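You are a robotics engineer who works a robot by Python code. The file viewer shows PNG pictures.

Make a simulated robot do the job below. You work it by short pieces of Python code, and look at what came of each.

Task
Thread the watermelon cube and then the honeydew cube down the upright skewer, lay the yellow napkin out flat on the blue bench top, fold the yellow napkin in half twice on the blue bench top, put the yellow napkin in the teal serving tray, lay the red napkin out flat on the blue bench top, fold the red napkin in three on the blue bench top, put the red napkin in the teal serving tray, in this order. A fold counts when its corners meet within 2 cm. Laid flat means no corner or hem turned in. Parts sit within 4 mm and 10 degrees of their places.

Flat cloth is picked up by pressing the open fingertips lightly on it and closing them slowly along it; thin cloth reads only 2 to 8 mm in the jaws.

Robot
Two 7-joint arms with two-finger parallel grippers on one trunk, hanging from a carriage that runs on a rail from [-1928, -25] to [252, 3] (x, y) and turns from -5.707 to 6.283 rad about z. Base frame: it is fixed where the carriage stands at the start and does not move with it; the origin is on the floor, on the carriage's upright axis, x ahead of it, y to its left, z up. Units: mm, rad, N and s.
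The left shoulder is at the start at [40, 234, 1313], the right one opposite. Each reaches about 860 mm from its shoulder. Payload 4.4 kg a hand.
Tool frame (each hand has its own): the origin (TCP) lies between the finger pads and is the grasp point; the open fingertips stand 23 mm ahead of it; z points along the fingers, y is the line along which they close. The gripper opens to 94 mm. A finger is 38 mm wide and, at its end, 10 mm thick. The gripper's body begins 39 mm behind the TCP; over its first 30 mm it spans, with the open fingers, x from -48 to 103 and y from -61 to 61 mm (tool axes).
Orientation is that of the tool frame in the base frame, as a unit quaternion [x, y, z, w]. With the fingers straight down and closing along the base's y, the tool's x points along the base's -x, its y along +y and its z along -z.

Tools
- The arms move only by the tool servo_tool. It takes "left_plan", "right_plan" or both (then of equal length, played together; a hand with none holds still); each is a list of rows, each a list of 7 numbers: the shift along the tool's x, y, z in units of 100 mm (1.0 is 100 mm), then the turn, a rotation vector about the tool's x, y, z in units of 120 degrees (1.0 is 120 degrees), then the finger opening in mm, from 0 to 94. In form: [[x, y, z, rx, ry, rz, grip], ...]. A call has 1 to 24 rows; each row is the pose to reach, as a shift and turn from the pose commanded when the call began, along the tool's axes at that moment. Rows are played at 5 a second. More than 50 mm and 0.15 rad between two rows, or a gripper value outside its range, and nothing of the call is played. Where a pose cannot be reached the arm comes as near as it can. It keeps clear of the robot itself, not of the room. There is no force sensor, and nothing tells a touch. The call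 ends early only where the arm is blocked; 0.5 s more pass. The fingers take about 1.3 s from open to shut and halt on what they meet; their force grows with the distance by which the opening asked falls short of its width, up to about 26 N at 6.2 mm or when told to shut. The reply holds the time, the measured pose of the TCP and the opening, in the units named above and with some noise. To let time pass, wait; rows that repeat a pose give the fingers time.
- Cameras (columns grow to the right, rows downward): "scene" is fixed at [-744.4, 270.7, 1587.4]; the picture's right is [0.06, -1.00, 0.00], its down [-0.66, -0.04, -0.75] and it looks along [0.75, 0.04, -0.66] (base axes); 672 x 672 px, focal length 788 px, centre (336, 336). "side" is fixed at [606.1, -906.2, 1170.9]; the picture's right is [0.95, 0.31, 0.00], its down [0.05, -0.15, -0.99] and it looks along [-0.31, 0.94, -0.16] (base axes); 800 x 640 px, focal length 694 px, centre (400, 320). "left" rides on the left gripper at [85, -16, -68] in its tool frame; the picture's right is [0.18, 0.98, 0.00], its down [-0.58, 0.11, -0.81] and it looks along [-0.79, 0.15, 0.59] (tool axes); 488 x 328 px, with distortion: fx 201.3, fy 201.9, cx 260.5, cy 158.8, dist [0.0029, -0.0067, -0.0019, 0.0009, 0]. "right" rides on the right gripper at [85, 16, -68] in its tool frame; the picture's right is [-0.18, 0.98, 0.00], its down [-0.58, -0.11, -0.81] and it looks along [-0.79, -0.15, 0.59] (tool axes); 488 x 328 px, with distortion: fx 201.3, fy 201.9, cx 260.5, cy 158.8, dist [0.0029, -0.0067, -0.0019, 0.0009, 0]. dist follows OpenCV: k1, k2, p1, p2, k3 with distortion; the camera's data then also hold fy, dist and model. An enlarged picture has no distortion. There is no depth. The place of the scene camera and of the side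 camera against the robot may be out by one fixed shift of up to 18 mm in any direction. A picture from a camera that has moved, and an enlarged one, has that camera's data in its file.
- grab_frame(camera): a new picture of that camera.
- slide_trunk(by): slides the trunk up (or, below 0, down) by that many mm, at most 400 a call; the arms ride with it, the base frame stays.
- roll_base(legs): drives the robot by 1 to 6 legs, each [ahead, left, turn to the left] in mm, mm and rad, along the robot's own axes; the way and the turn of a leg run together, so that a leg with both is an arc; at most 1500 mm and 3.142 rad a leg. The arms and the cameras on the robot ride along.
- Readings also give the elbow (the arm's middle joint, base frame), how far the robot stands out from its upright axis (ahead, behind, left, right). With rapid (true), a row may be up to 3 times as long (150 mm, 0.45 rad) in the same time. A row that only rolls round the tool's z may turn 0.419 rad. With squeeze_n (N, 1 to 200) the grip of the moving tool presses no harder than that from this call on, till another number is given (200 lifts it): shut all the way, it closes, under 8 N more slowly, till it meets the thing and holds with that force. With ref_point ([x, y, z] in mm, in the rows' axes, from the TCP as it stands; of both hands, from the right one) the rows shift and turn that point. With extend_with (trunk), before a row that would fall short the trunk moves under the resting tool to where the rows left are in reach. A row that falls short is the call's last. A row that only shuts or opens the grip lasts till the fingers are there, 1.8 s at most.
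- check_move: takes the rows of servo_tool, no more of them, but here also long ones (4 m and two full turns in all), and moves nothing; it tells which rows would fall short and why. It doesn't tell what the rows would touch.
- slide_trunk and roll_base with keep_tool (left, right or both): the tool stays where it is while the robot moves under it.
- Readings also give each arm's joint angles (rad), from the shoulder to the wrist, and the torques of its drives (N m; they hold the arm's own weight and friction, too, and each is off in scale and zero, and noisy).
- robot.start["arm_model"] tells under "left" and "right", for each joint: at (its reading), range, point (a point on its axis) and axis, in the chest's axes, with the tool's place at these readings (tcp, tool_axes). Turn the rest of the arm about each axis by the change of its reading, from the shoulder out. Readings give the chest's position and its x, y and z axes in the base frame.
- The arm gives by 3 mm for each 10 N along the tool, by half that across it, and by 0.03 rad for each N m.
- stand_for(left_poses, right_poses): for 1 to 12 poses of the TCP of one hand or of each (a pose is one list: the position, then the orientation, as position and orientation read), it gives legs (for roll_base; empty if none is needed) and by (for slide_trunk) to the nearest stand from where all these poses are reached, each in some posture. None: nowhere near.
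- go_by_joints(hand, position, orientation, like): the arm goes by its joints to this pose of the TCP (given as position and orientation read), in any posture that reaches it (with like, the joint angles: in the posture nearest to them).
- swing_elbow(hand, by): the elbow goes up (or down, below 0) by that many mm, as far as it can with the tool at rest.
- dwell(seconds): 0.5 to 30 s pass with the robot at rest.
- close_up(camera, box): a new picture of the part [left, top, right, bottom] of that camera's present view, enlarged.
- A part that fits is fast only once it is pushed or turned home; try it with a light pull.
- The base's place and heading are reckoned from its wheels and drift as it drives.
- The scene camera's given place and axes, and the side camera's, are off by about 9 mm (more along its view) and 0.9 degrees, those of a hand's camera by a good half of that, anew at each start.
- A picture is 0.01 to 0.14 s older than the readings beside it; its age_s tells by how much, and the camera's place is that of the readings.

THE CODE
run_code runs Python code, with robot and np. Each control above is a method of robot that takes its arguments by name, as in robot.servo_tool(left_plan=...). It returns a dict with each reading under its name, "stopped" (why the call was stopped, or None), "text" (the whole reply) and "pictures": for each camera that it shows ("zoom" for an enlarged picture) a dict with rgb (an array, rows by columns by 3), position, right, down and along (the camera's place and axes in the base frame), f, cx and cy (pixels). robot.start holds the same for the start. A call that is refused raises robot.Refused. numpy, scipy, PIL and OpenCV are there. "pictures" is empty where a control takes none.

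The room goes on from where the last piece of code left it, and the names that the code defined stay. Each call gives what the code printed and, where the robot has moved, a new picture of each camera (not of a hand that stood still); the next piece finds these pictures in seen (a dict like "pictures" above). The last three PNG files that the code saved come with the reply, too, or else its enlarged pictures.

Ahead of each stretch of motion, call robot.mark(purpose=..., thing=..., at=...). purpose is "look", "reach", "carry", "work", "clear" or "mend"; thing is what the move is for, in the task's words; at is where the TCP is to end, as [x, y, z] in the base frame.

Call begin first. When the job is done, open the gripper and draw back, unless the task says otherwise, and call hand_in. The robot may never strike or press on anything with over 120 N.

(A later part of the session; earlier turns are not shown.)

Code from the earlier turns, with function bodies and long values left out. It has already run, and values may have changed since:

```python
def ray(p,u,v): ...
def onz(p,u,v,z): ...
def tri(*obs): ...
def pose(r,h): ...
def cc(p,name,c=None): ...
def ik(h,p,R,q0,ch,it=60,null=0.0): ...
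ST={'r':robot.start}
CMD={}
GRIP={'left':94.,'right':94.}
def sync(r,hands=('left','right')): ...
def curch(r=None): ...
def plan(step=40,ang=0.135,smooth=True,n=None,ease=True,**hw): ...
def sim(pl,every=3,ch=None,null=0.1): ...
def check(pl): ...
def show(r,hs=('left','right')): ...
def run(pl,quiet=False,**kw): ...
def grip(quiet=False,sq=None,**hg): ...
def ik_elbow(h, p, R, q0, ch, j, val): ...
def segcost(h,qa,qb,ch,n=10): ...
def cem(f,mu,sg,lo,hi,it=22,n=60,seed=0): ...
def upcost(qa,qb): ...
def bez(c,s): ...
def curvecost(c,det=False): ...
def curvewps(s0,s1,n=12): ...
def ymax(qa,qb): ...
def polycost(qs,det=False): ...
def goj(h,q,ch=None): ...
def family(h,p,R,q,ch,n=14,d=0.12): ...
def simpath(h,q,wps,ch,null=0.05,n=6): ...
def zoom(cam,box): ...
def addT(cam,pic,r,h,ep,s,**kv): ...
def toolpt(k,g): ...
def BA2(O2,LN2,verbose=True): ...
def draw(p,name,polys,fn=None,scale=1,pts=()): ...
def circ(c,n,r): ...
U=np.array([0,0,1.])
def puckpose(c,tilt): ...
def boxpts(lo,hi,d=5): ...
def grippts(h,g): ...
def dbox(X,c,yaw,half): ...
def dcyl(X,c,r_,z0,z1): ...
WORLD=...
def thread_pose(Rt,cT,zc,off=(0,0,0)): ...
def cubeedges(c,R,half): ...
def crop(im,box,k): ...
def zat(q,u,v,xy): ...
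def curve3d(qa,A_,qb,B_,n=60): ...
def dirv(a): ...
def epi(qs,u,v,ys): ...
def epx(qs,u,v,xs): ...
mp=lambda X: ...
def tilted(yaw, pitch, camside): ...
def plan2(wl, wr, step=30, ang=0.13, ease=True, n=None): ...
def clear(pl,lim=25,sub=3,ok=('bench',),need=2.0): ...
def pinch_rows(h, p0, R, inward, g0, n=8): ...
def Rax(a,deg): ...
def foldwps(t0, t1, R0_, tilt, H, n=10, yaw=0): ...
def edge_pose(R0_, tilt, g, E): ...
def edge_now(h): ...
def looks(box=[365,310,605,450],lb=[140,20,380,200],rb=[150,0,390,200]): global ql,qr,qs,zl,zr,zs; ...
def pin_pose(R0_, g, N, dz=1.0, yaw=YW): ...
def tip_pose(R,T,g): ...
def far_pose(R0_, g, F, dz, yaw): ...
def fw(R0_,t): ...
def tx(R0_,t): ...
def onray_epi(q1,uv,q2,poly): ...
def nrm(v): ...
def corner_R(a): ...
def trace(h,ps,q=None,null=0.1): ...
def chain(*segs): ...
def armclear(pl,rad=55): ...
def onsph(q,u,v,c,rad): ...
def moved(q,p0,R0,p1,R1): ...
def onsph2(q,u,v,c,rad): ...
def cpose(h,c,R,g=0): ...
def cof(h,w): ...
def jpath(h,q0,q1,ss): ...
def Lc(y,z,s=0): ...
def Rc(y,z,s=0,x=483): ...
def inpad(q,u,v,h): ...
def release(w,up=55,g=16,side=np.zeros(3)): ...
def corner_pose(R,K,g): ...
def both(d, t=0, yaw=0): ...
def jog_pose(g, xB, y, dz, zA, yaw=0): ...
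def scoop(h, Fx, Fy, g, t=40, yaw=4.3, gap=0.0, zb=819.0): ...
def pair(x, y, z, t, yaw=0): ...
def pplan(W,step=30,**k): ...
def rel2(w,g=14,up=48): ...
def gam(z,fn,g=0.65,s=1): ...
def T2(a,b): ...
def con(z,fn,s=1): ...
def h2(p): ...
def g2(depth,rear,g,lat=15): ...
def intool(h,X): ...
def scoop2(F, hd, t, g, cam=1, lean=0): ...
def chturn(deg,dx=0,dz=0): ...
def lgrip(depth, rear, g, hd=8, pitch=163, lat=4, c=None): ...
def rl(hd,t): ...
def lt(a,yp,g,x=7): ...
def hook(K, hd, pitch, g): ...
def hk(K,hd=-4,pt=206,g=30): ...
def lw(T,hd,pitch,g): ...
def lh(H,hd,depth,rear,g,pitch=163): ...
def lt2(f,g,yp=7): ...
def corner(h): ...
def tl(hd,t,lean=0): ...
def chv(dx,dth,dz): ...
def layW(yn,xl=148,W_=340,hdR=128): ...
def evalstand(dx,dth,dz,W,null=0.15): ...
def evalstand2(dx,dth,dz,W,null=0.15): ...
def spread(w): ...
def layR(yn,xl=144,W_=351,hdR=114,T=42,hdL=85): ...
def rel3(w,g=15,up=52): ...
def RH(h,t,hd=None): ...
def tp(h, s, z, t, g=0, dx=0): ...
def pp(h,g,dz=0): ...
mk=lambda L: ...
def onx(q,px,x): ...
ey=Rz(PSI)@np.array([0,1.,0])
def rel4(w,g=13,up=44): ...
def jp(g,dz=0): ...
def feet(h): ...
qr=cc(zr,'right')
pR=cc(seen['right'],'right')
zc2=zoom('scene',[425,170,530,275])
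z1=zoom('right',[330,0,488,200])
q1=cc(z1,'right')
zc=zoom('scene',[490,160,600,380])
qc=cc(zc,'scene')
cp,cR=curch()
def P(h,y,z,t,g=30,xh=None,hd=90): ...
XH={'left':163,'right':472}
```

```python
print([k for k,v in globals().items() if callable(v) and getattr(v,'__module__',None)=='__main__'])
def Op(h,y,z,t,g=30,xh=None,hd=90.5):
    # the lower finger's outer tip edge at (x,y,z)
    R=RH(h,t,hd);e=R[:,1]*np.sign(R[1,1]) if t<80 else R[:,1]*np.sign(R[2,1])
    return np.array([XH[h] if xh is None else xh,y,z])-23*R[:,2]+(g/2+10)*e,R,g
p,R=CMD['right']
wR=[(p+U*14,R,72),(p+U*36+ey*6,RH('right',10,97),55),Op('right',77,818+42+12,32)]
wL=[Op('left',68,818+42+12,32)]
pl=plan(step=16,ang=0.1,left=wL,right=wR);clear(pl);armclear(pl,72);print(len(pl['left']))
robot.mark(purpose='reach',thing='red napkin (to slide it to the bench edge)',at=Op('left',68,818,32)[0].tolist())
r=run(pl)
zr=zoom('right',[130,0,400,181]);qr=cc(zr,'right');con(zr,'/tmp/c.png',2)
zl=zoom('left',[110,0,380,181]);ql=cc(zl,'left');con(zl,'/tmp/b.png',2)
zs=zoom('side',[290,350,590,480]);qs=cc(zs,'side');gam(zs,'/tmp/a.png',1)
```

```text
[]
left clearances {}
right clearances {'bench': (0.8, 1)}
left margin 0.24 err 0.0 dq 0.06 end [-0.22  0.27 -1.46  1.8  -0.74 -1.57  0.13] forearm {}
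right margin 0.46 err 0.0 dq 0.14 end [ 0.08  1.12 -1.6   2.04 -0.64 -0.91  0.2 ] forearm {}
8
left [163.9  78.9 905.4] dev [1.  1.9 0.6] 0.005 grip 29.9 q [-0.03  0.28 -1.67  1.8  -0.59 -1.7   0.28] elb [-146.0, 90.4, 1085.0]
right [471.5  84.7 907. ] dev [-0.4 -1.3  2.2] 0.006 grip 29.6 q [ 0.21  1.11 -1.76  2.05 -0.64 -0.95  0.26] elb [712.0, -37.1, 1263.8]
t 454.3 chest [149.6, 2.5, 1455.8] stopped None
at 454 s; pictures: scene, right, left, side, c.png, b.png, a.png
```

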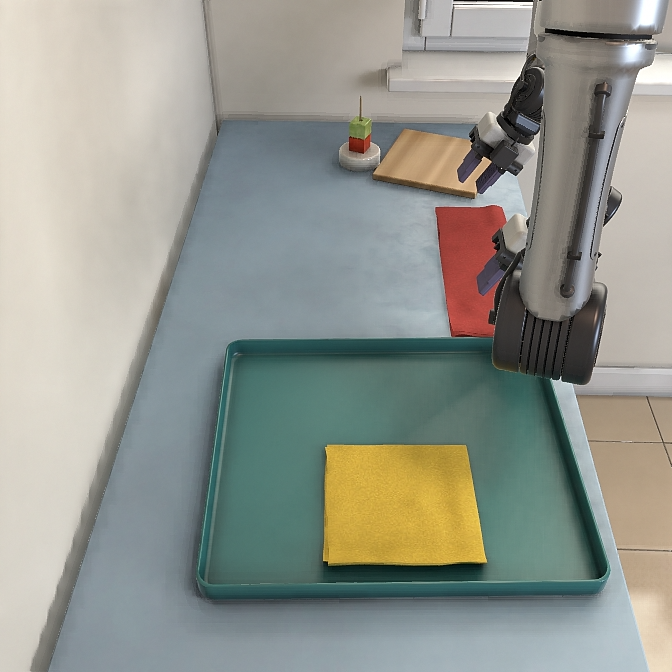

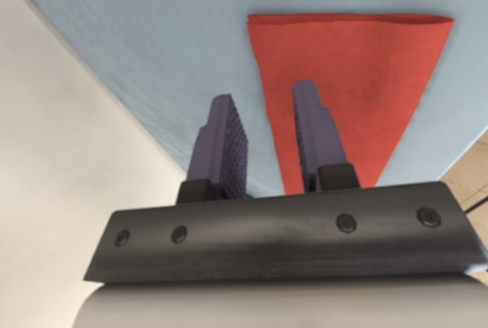

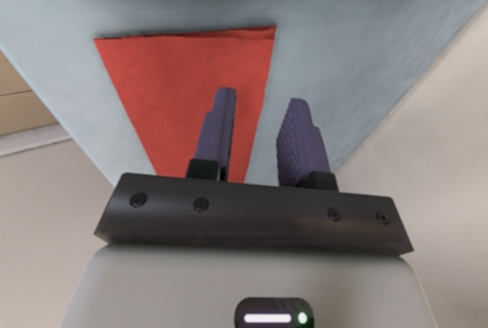

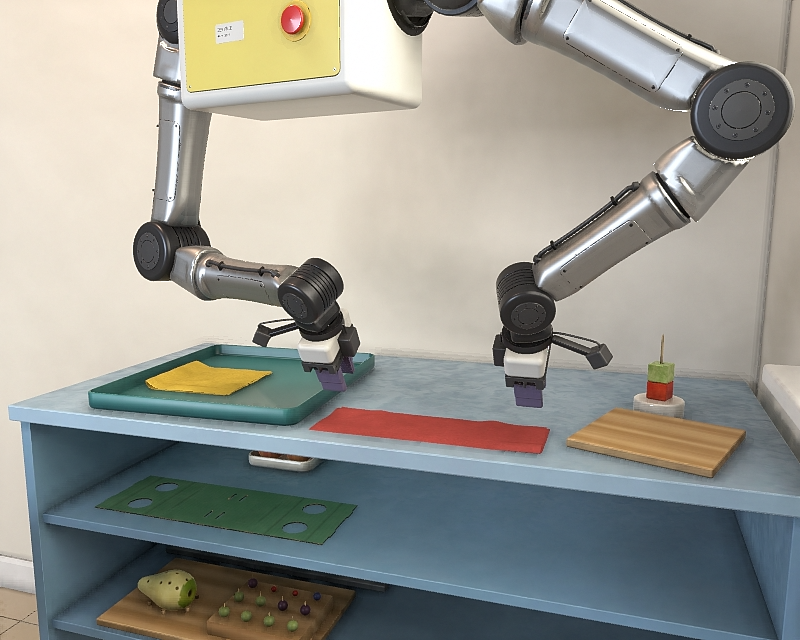

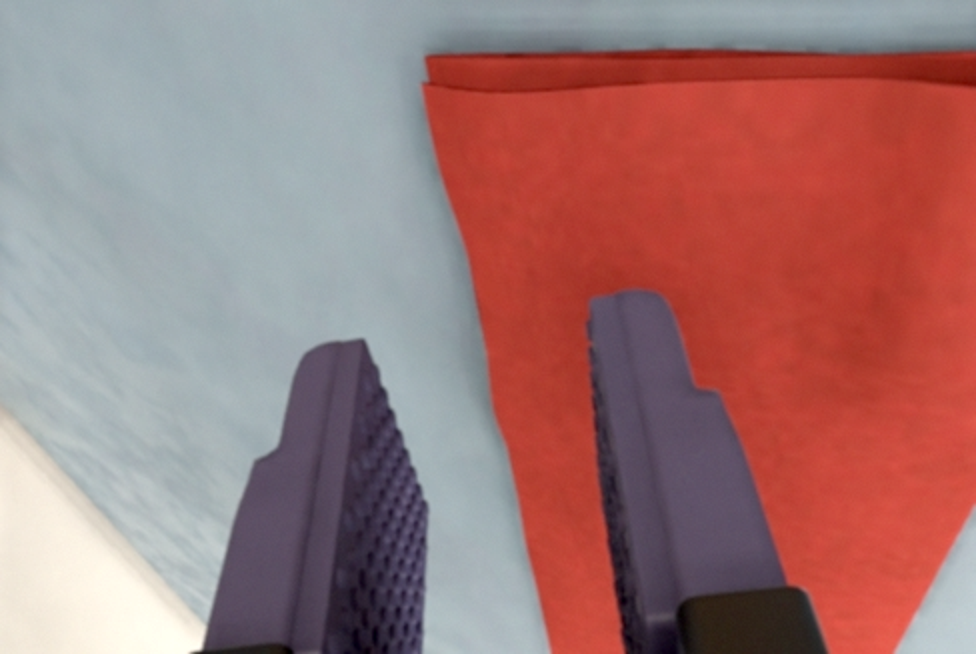

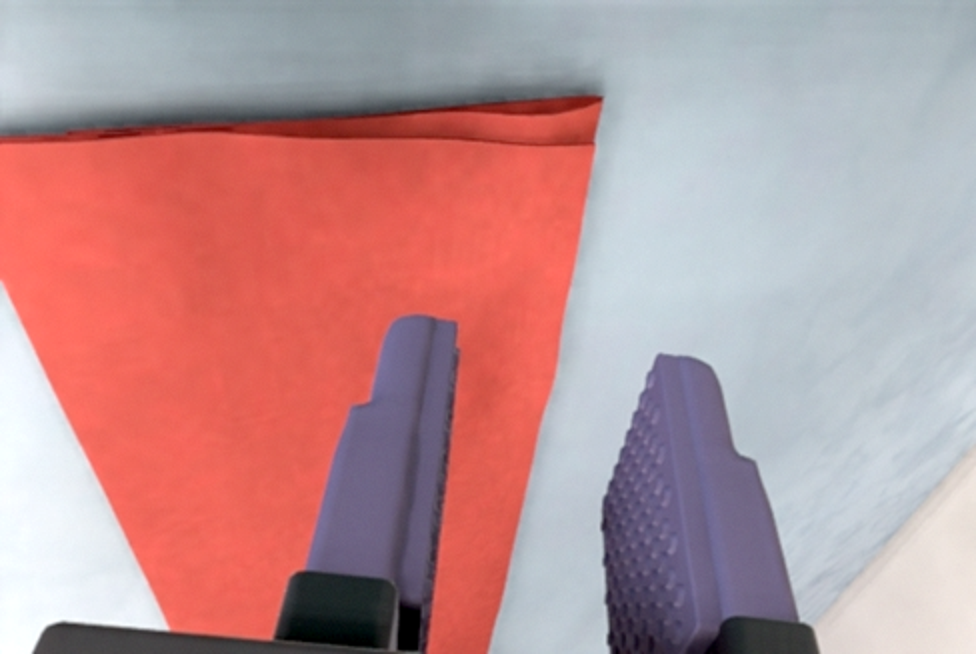

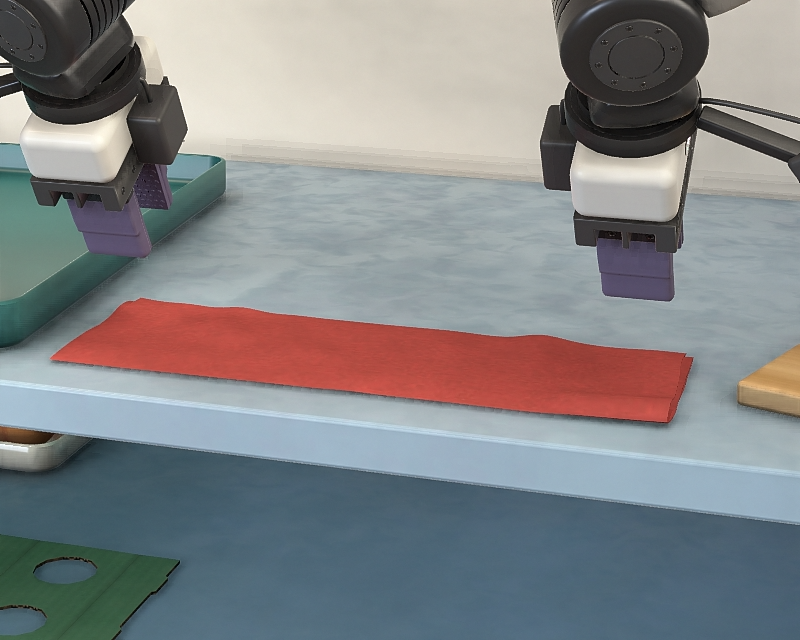

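```python
pR=cc(seen['right'],'right');pL=cc(seen['left'],'left')
print('R ridge',onz(pR,454,19,822),'crease',onz(qr,*h2((425,57)),821.3),'far',onz(qr,*h2((422,83)),823))
print('L ridge',onz(pL,94.5,39.5,821.5),'corner',onz(ql,*h2((68,132)),820.3),'crease',onz(ql,*h2((603,97)),821),'far',onz(ql,*h2((596,144)),825))
r=robot.slide_trunk(by=-42);sync(r);show(r,['left','right'])
```

```text
R ridge [492.6  30.  822. ] crease [491.6 149.5 821.3] far [487.6 150.3 823. ]
L ridge [140.   19.1 821.5] corner [139.9  35.6 820.3] crease [138.8 140.8 821. ] far [146.6 138.5 825. ]
left [163.2  78.  863.2] dev [0. 0. 0.] 0.0 grip 29.9 q [-0.03  0.28 -1.67  1.8  -0.6  -1.69  0.29] elb [-147.9, 89.0, 1046.2]
right [471.   86.3 865.1] dev [0. 0. 0.] 0.0 grip 29.6 q [ 0.22  1.11 -1.77  2.04 -0.64 -0.95  0.26] elb [708.5, -36.5, 1224.9]
t 455.4 chest [150.0, 1.6, 1415.8] stopped None
at 455 s; pictures: scene, right, left, side
```

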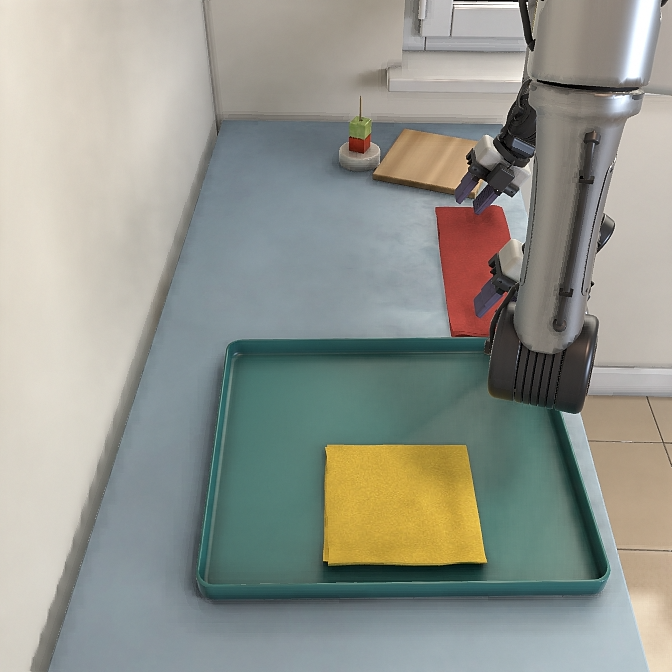

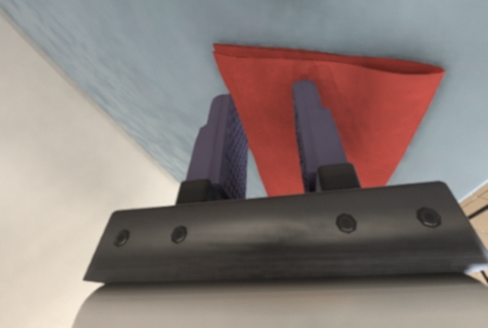

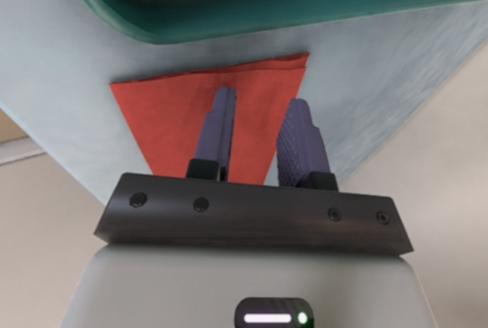

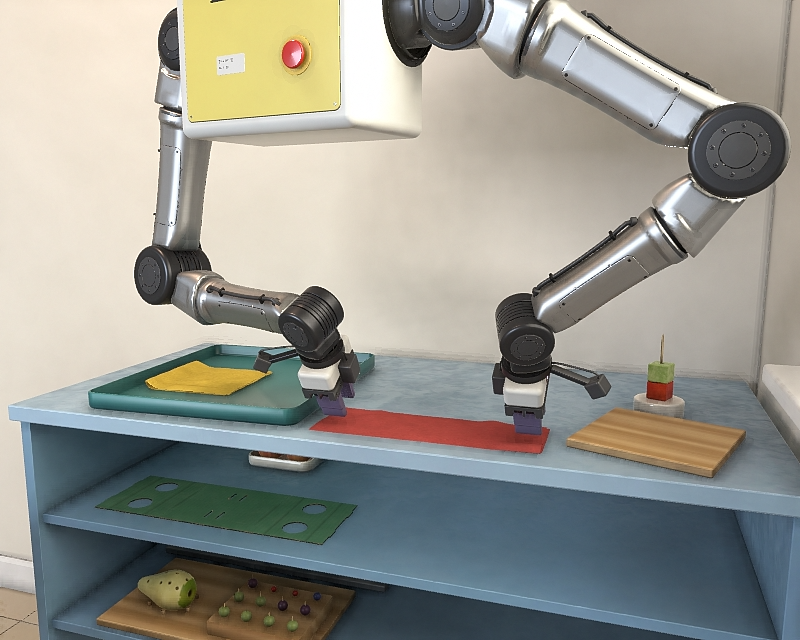

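```python
XH={'left':163,'right':471}
Y0={'left':68,'right':77};DD={'left':66,'right':73}
dn_={h:[Op(h,Y0[h],z,32) for z in(825,820,818)] for h in XH}
fr=[0.04,0.13,0.26,0.4,0.54,0.68,0.81,0.91,0.97,1.0]
pl={h:dn_[h]+[Op(h,Y0[h]-DD[h]*f,818,32) for f in fr] for h in XH};clear(pl);armclear(pl,72)
robot.mark(purpose='work',thing='red napkin (slide it to overhang the bench edge)',at=pl['left'][-1][0].tolist())
r=run(pl)
zr=zoom('right',[200,30,488,223]);qr=cc(zr,'right');con(zr,'/tmp/c.png',2)
zl=zoom('left',[60,30,348,223]);ql=cc(zl,'left');con(zl,'/tmp/b.png',2)
zs=zoom('side',[280,360,580,490]);qs=cc(zs,'side');gam(zs,'/tmp/a.png',1)
```

```text
left clearances {'bench': (-1.0, 13)}
right clearances {'bench': (-1.0, 13)}
left margin 0.34 err 0.0 dq 0.03 end [-0.35  0.23 -1.46  1.68 -0.88 -1.52  0.2 ] forearm {}
right margin 0.5 err 0.0 dq 0.03 end [-0.08  1.11 -1.62  1.97 -0.86 -0.94  0.36] forearm {}
left [164.9  12.4 854.8] dev [2.  1.4 4. ] 0.007 grip 28.5 q [-0.13  0.22 -1.73  1.7  -0.68 -1.71  0.36] elb [-132.8, 43.5, 1046.9]
right [471.   14.9 854.7] dev [0.1 1.9 3.9] 0.009 grip 27.8 q [ 0.06  1.11 -1.78  1.99 -0.86 -1.01  0.41] elb [701.6, -67.5, 1219.6]
t 458.4 chest [150.6, 2.5, 1413.3] stopped None
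at 458 s; pictures: scene, right, left, side, c.png, b.png, a.png
```

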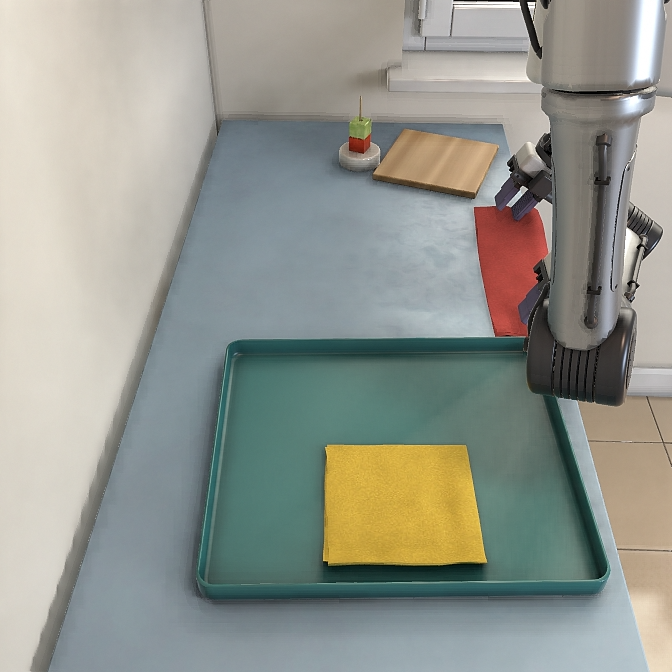

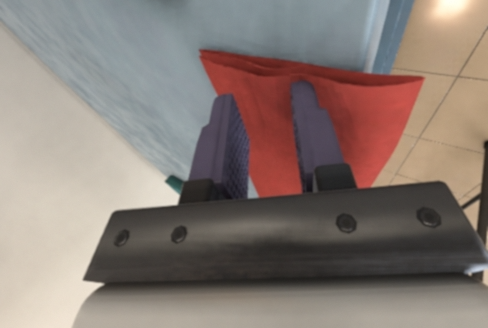

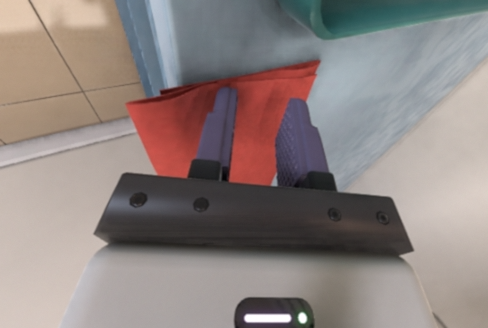

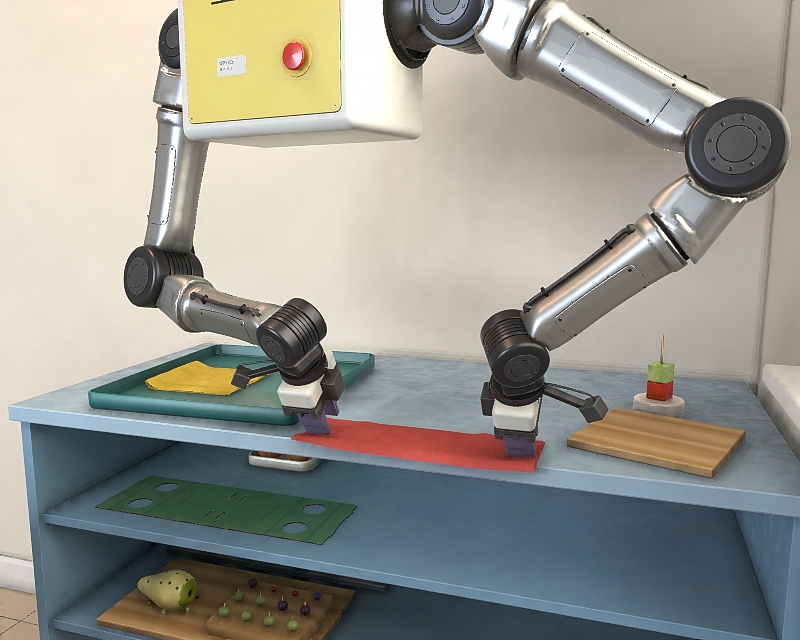

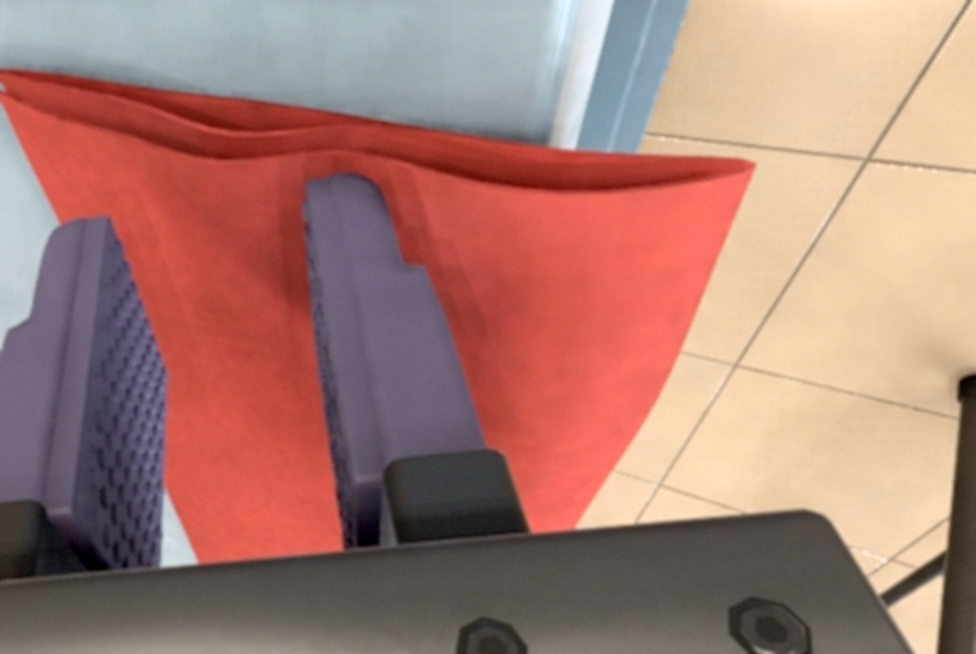

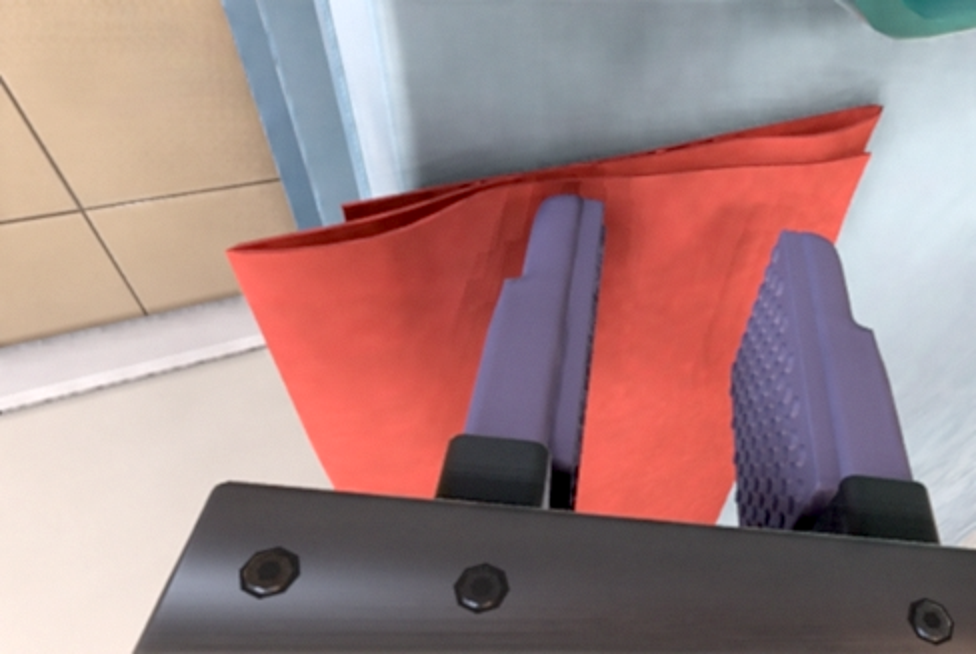

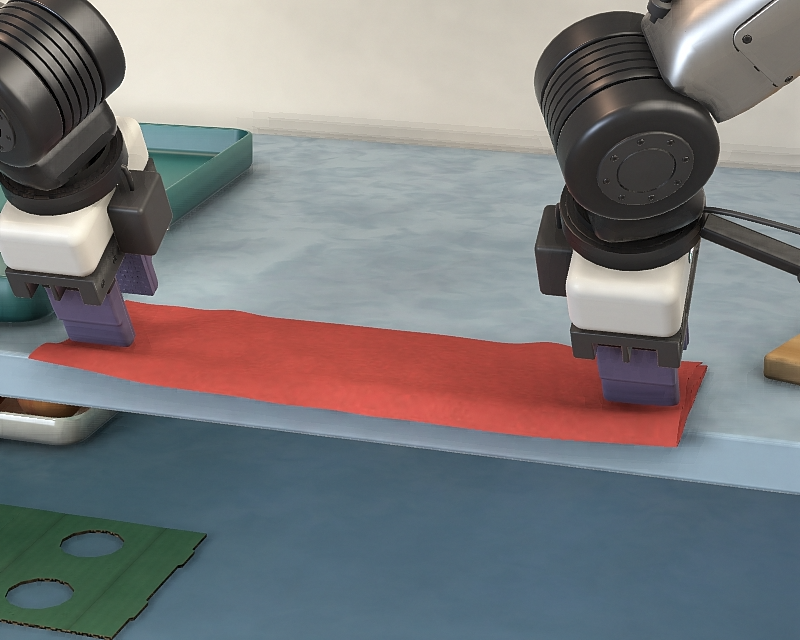

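```python
pR=cc(seen['right'],'right');pL=cc(seen['left'],'left')
print('R ridge',tri((qr,*h2((755,164))),(qs,678,447)),'crease',onz(pR,198,49,821.3))
print('L ridge',tri((ql,*h2((227,250))),(qs,29,358)),'corner',onz(ql,*h2((342,205)),820.3),'crease',onz(ql,*h2((883,106)),821),'far',onz(ql,*h2((871,152)),825))
print('edge R',[onz(qr,*h2(p),818) for p in[(585,20),(553,140)]],'edge L',[onz(ql,*h2(p),818) for p in[(372,10),(392,180)]])
print(feet('left'),feet('right'))
```

```text
R ridge (array([495.1, -34.7, 818.7]), array([1.9, 1.9])) crease [492.6  84.9 821.3]
L ridge (array([143.3, -43.7, 825.3]), array([1.3, 1.3])) corner [142.  -29.2 820.3] crease [139.8  76.1 821. ] far [147.2  73.3 825. ]
edge R [array([506.1, -13.5, 818. ]), array([491.8, -13.3, 818. ])] edge L [array([118.2, -20.4, 818. ]), array([141. , -21.5, 818. ])]
[array([145.8,  12.2, 827.8]), array([183.8,  12.5, 827.7]), array([145.6,  36.4, 842.8]), array([183.6,  36.8, 842.6])] [array([452. ,  15.4, 827.8]), array([490. ,  15.7, 827.9]), array([451.8,  38.8, 842.8]), array([489.8,  39.2, 842.8])]
at 458 s; pictures: none, as the robot has not moved
```

```python
def Fp(h,y,z,t,g,xh=None,hd=90.5):
    # the lower pad's tip edge at (x,y,z)
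    R=RH(h,t,hd);e=R[:,1]*np.sign(R[2,1])
    return np.array([XH[h] if xh is None else xh,y,z])-23*R[:,2]+g/2*e,R,g
p1={'left':[Op('left',2-7*f,818,32) for f in(.3,.7,1,1)],'right':[Op('right',4-13*f,818,32) for f in(.3,.7,1,1)]}
def seg2():
    return plan(step=16,ang=0.09,right=[Op('right',-10,829,33),Fp('right',-28,845,45,38),Fp('right',-62,832,58,48),Fp('right',-70,806,65,52)])
sv=(dict(CMD),dict(GRIP));CMD['right']=p1['right'][-1][:2];p2=seg2();CMD.update(sv[0])
pl={'left':p1['left']+[p1['left'][-1]]*len(p2['right']),'right':p1['right']+p2['right']};clear(pl);armclear(pl,72);check(pl)
r=run(p1,quiet=True)
robot.mark(purpose='reach',thing='red napkin (right end of the overhang)',at=Fp('right',-19.5,822,65,4)[0].tolist())
r=run(p2)
zr=zoom('right',[130,0,418,193]);qr=cc(zr,'right');con(zr,'/tmp/c.png',2)
zl=zoom('left',[60,30,348,223]);ql=cc(zl,'left');con(zl,'/tmp/b.png',2)
zs=zoom('side',[280,370,580,510]);qs=cc(zs,'side');gam(zs,'/tmp/a.png',1)
```

```text
left clearances {'bench': (-1.0, 13)}
right clearances {'bench': (-22.1, 13)}
Traceback (most recent call last):
  File "code301", line 9, in <module>
    pl={'left':p1['left']+[p1['left'][-1]]*len(p2['right']),'right':p1['right']+p2['right']};clear(pl);armclear(pl,72);check(pl)
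                                                                                             ~~~~~^^^^
  File "code83", line 15, in clear
    if bad: raise RuntimeError('too close; nothing moved')
            ^^^^^^^^^^^^^^^^^^^^^^^^^^^^^^^^^^^^^^^^^^^^^^
RuntimeError: too close; nothing moved
at 458 s; pictures: none, as the robot has not moved
```

```python
def benchd(X):
    a=X[:,2]-819;b=(-18.9+(X[:,0]-140)*0.009)-X[:,1]
    return np.where((a>0)&(b>0),np.hypot(a,b),np.maximum(a,b))
WORLD['bench']=benchd
clear(pl);clear({'right':p1['right']}) ;armclear(pl,72);check(pl)
r=run(p1,quiet=True)
robot.mark(purpose='reach',thing='red napkin (right end of the overhang)',at=Fp('right',-19.5,822,65,4)[0].tolist())
r=run(p2)
zr=zoom('right',[130,0,418,193]);qr=cc(zr,'right');con(zr,'/tmp/c.png',2)
zl=zoom('left',[60,30,348,223]);ql=cc(zl,'left');con(zl,'/tmp/b.png',2)
zs=zoom('side',[280,370,580,510]);qs=cc(zs,'side');gam(zs,'/tmp/a.png',1)
```

```text
left clearances {'bench': (-1.0, 13)}
right clearances {'bench': (-1.0, 4)}
right clearances {'bench': (-1.0, 4)}
left margin 0.33 err 0.0 dq 0.03 end [-0.38  0.22 -1.44  1.68 -0.91 -1.51  0.19] forearm {}
right margin 0.52 err 0.0 dq 0.15 end [-0.34  0.91 -1.62  1.49 -1.67 -1.43  0.92] forearm {}
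every row is in reach
right [472.4 -80.4 839.8] dev [ 1.3 -0.5  0.5] 0.006 grip 51.3 q [-0.21  0.91 -1.83  1.49 -1.59 -1.53  0.92] elb [646.0, -117.9, 1164.7]
t 461.6 chest [149.8, 0.9, 1411.4] stopped None
at 462 s; pictures: scene, right, left, side, c.png, b.png, a.png
```

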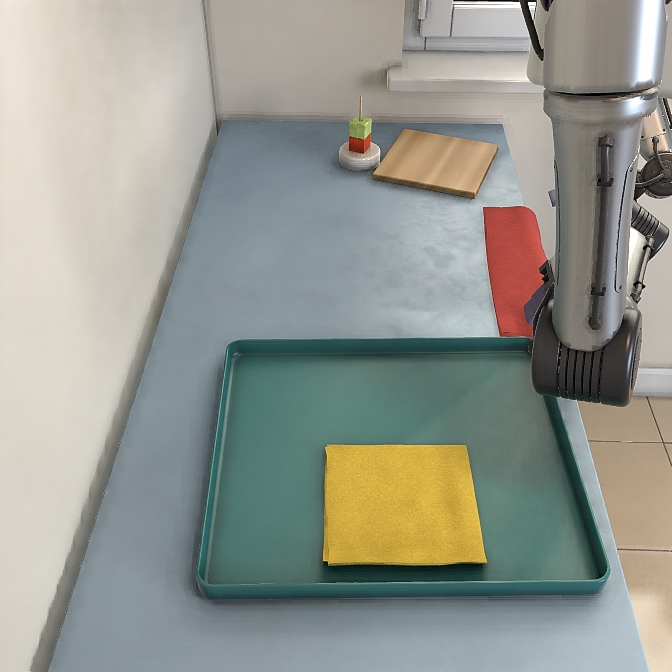

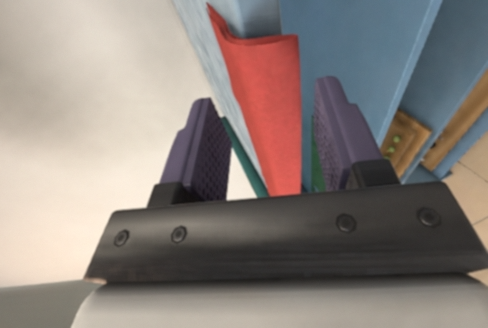

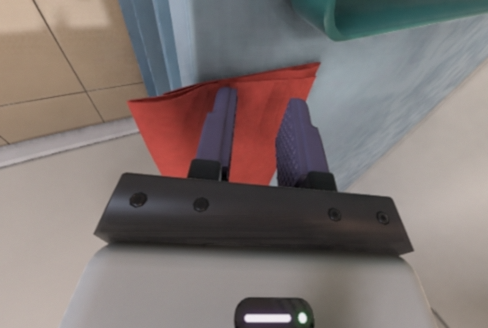

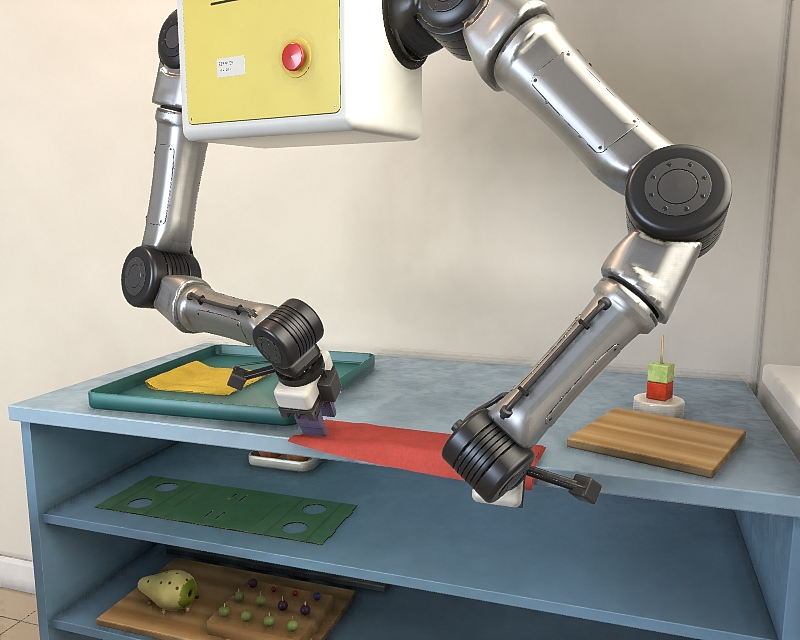

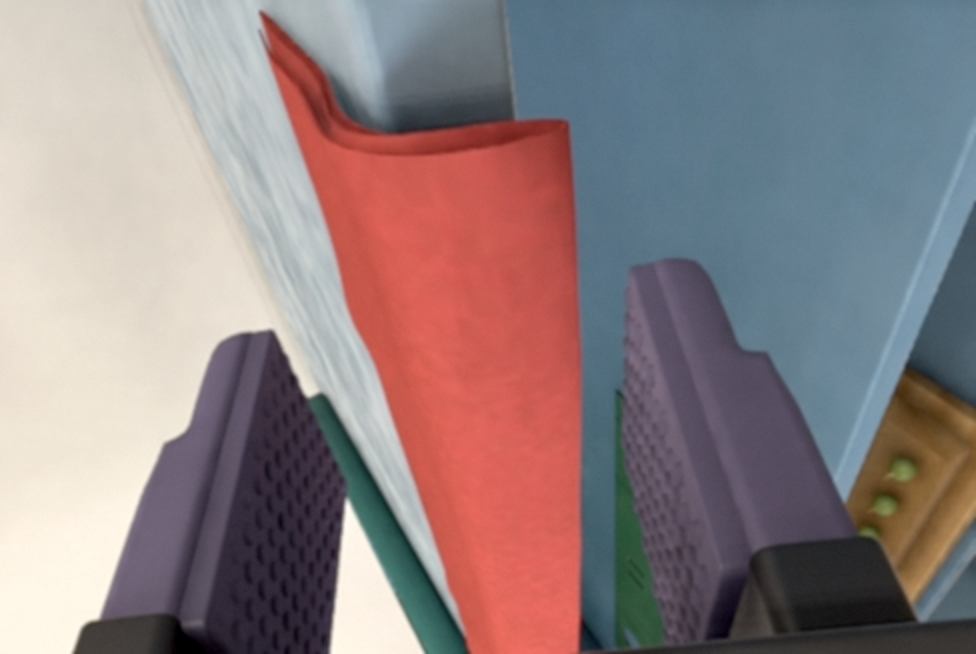

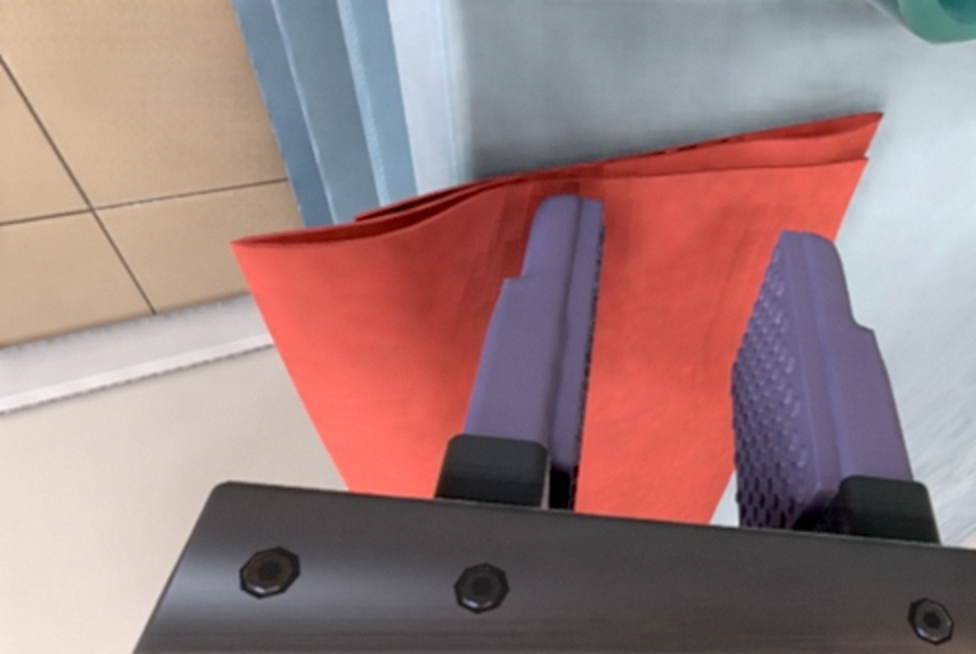

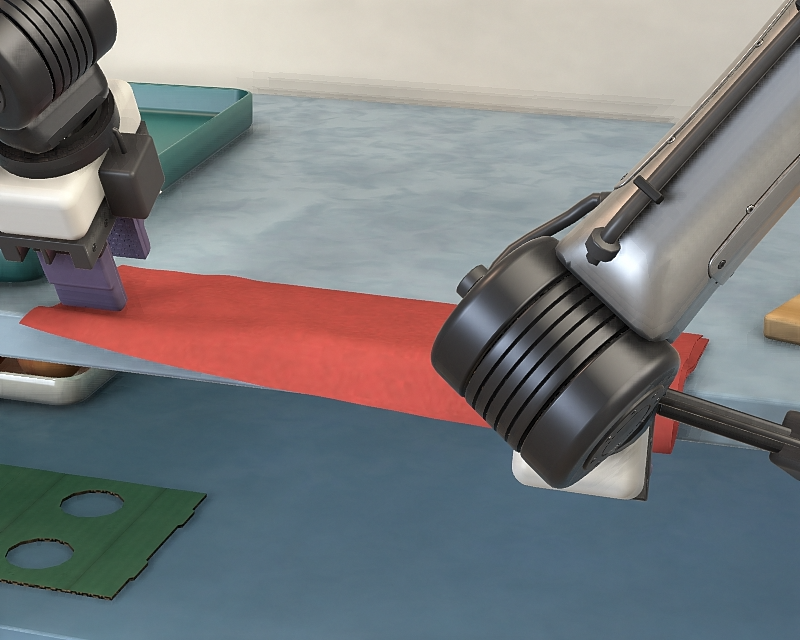

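```python
zs2=zoom('side',[515,435,565,505]);qs2=cc(zs2,'side');con(zs2,'/tmp/a.png')
zc2=zoom('scene',[470,180,570,280]);qc2=cc(zc2,'scene');con(zc2,'/tmp/b.png')
print('ridge',tri((qr,*h2((568,122))),(qs,671,453)),'crease',tri((qr,*h2((261,11))),(qs,709,339)))
print([onx(qr,h2(c),494.5).round(1) for c in[(261,11),(322,70),(345,115),(385,132),(450,127),(510,121),(568,122)]])
print('slab',[onx(qr,h2(c),x).round(1) for c,x in[((372,50),510),((510,50),510)]])
print('L',tri((ql,*h2((231,242))),(qs,19,323)),onz(ql,*h2((355,217)),819),onz(ql,*h2((883,113)),821))
```

```text
ridge (array([493.7, -34.9, 794.7]), array([1.3, 1.3])) crease (array([500.6,  53.3, 823.6]), array([0., 0.]))
[array([494.5,  78.7, 819.2]), array([494.5,  24.5, 820.3]), array([494.5,  -1.1, 824.2]), array([494.5, -14.4, 821.2]), array([494.5, -22.4, 811.9]), array([494.5, -28.9, 803.6]), array([494.5, -37. , 797.2])]
slab [array([510. , -24. , 822.8]), array([510. , -43.1, 809.4])]
L (array([141.5, -50.1, 824.9]), array([0.2, 0.2])) [145.3 -34.3 819. ] [141.4  70.2 821. ]
at 462 s; pictures: a.png, b.png
```

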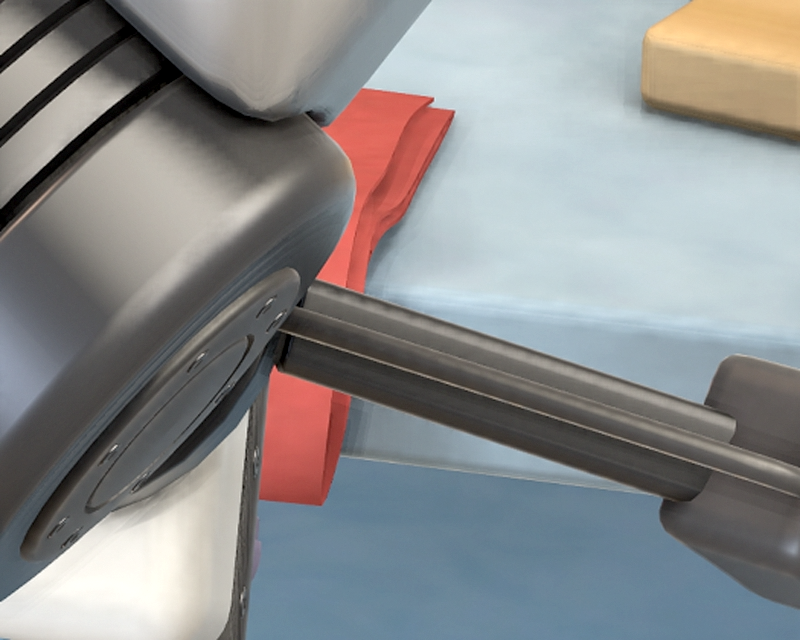

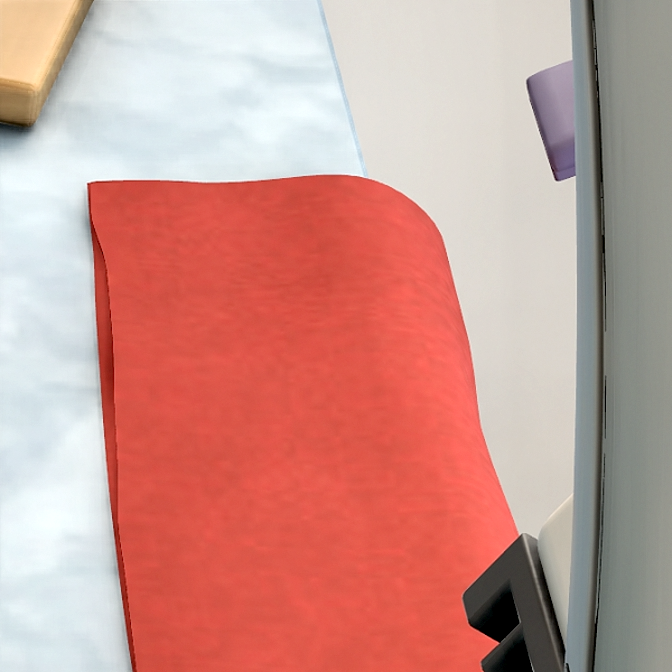

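```python
print('slab lower edge',onz(qs2,500,476,795),[ (lambda o,d:(o+d*(-15.9-o[1])/d[1]).round(1))(*ray(qs2,*p)) for p in[(500,476),(500,318)]])
def benchd(X):
    a=np.maximum(X[:,2]-819,794-X[:,2]);b=(-18.9+(X[:,0]-140)*0.009)-X[:,1]
    return np.where((a>0)&(b>0),np.hypot(a,b),np.maximum(a,b))
WORLD['bench']=benchd
XH['right']=470
w=[Fp('right',-57,800,62,63),Fp('right',-35,789,62,66),Fp('right',-11,776,62,66)]
pl=plan(step=14,ang=0.08,right=w);clear(pl,ok=());armclear(pl,72)
r=run(pl)
zr=zoom('right',[200,30,420,178]);qr=cc(zr,'right');con(zr,'/tmp/c.png',2)
zs2=zoom('side',[505,435,565,505]);qs2=cc(zs2,'side');con(zs2,'/tmp/a.png');print(feet('right'))
```

```text
slab lower edge [517.5 -20.7 795. ] [array([517. , -15.9, 793. ]), array([516.1, -15.9, 817.2])]
right clearances {'bench': (13.2, 5)}
right margin 0.53 err 0.0 dq 0.06 end [-0.2   0.91 -1.64  1.54 -1.55 -1.29  0.87] forearm {}
right [469.3 -15.2 814.3] dev [-0.7  0.6 -1.6] 0.001 grip 66.3 q [-0.09  0.9  -1.81  1.53 -1.48 -1.37  0.88] elb [648.2, -91.3, 1156.5]
t 464.0 chest [149.8, 0.9, 1411.7] stopped None
[array([450.3, -10.6, 774.2]), array([488.3, -10.3, 774.2]), array([450. ,  20.5, 832.8]), array([488. ,  20.8, 832.8])]
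at 464 s; pictures: scene, right, side, c.png, a.png
```

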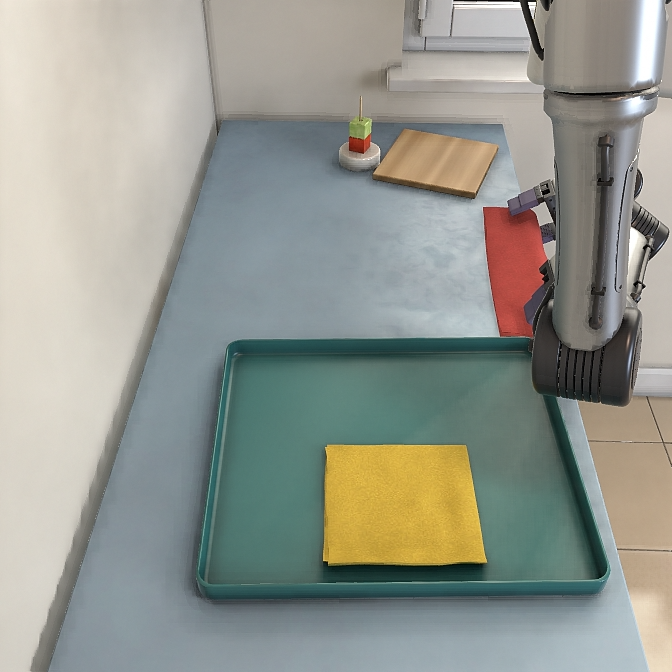

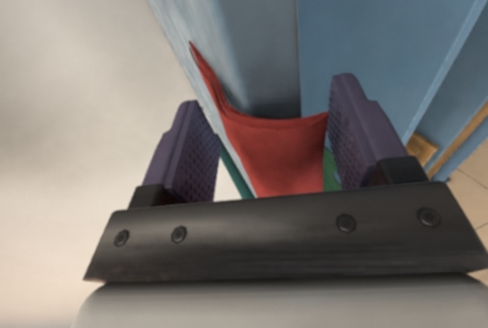

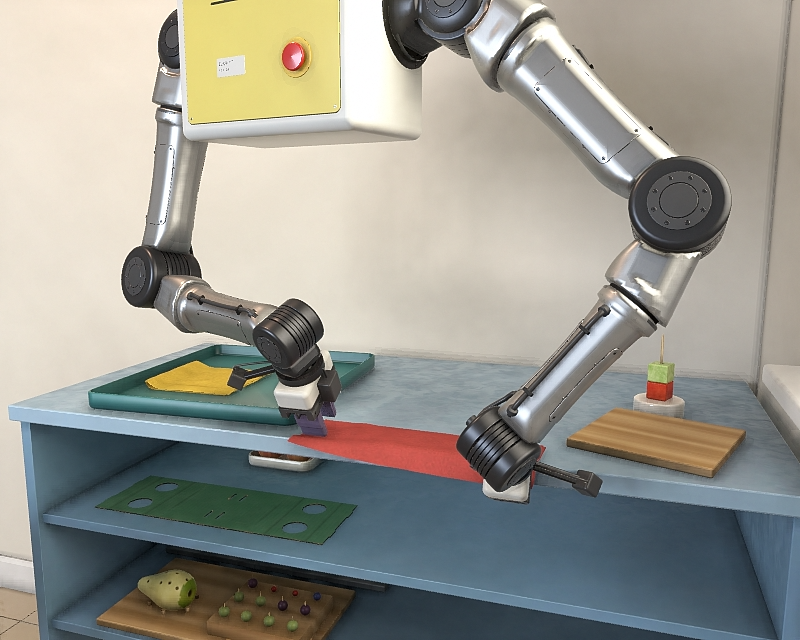

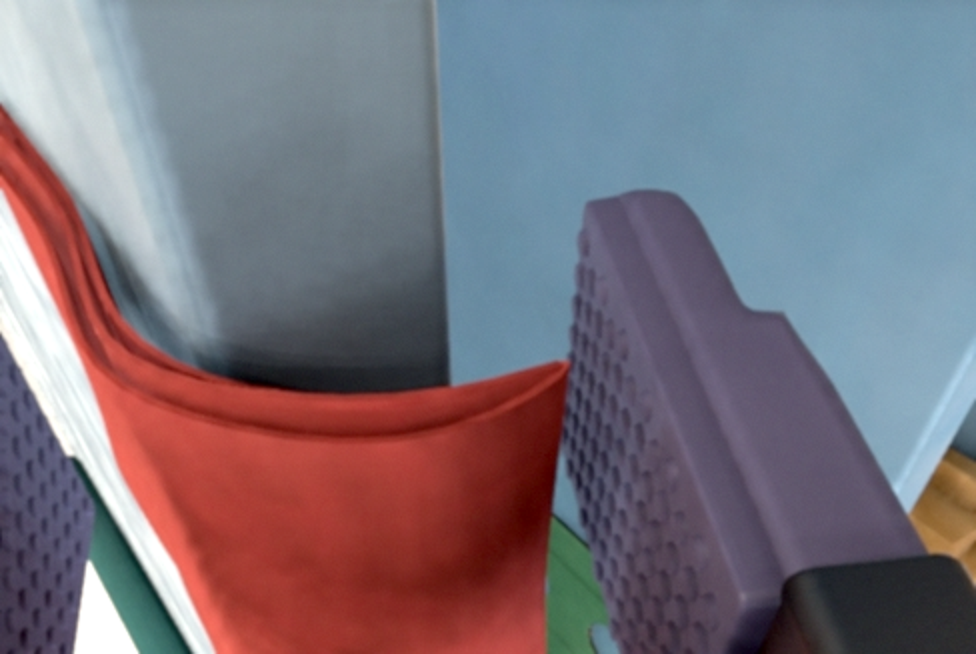

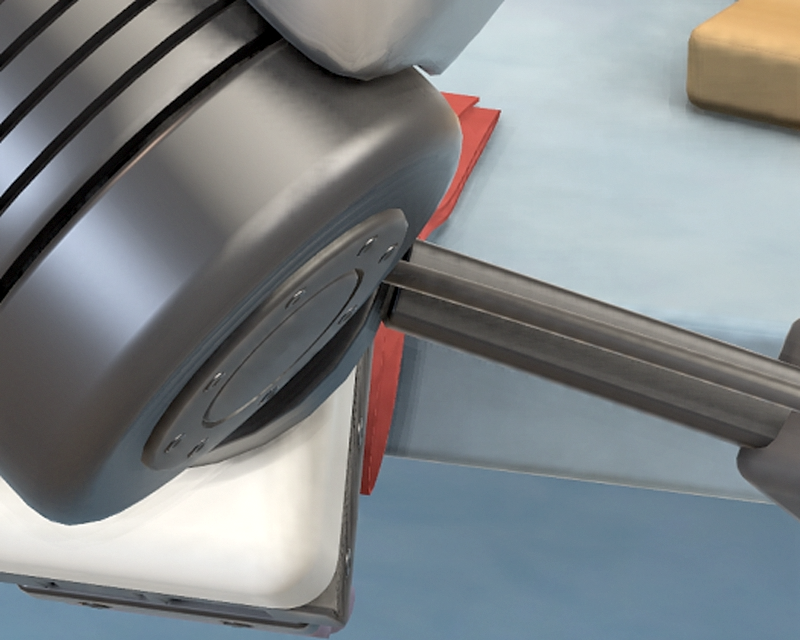

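```python
X=tri((qr,*h2((570,363))),(qs2,369,494));print(X,intool('right',X[0]))
for x in(492,493.5,495): P_=onx(qr,h2((570,363)),x);print(P_,intool('right',P_))
print([onx(qr,h2(c),493.5).round(1) for c in[(80,210),(120,310),(200,370),(300,390),(450,386),(570,363)]])
p,R=pose(ST['r'],'right')
for zz in(793,):
    o,d=ray(qr,*h2((443,250)));print('slab',o+d*(zz-o[2])/d[2])
o,d=ray(qr,*h2((185,250)));print('top edge',o+d*(-15.9-o[1])/d[1])
o,d=ray(qr,*h2((443,250)));print('low edge',o+d*(-15.9-o[1])/d[1])
```

```text
(array([493.7, -33.6, 794.6]), array([0.5, 0.5])) [24.2 26.1 30.2]
[492.  -32.3 794. ] [22.5 26.1 28.7]
[493.5 -33.5 795.1] [24.  25.6 30.3]
[495.  -34.7 796.3] [25.5 25.2 32. ]
[array([493.5,  20.5, 819.4]), array([493.5,   0.2, 822.7]), array([493.5, -13.3, 820.1]), array([493.5, -21.7, 814.2]), array([493.5, -29.5, 804.1]), array([493.5, -33.5, 795.1])]
slab [492.3 -12.5 793. ]
top edge [506.9 -15.9 818.9]
low edge [495.2 -15.9 795.3]
at 464 s; pictures: none, as the robot has not moved
```

```python
path=[(-8.5,781),(-6.5,785.5),(-9,787.5),(-14,789.5),(-19,792.5),(-21,798),(-21,806)]
pl={'right':[Fp('right',y,z,62,g) for (y,z),g in zip(path,[66,66,66,66,66,62,56])]};clear(pl,ok=(),need=2)
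r=run(pl)
zr=zoom('right',[200,30,420,178]);qr=cc(zr,'right');con(zr,'/tmp/c.png',2)
zs2=zoom('side',[505,435,565,505]);qs2=cc(zs2,'side');con(zs2,'/tmp/a.png');print(feet('right'))
```

```text
right clearances {'bench': (2.7, 3)}
right [470.1 -27.7 841.1] dev [ 0.   0.5 -0.4] 0.009 grip 56.1 q [-0.12  0.96 -1.81  1.62 -1.51 -1.39  0.84] elb [661.8, -97.5, 1176.2]
t 465.9 chest [149.8, 1.0, 1411.7] stopped None
[array([450.8, -20.9, 805.6]), array([488.8, -20.2, 805.5]), array([450.6,   5.5, 855.2]), array([488.6,   6.1, 855. ])]
at 466 s; pictures: scene, right, side, c.png, a.png
```

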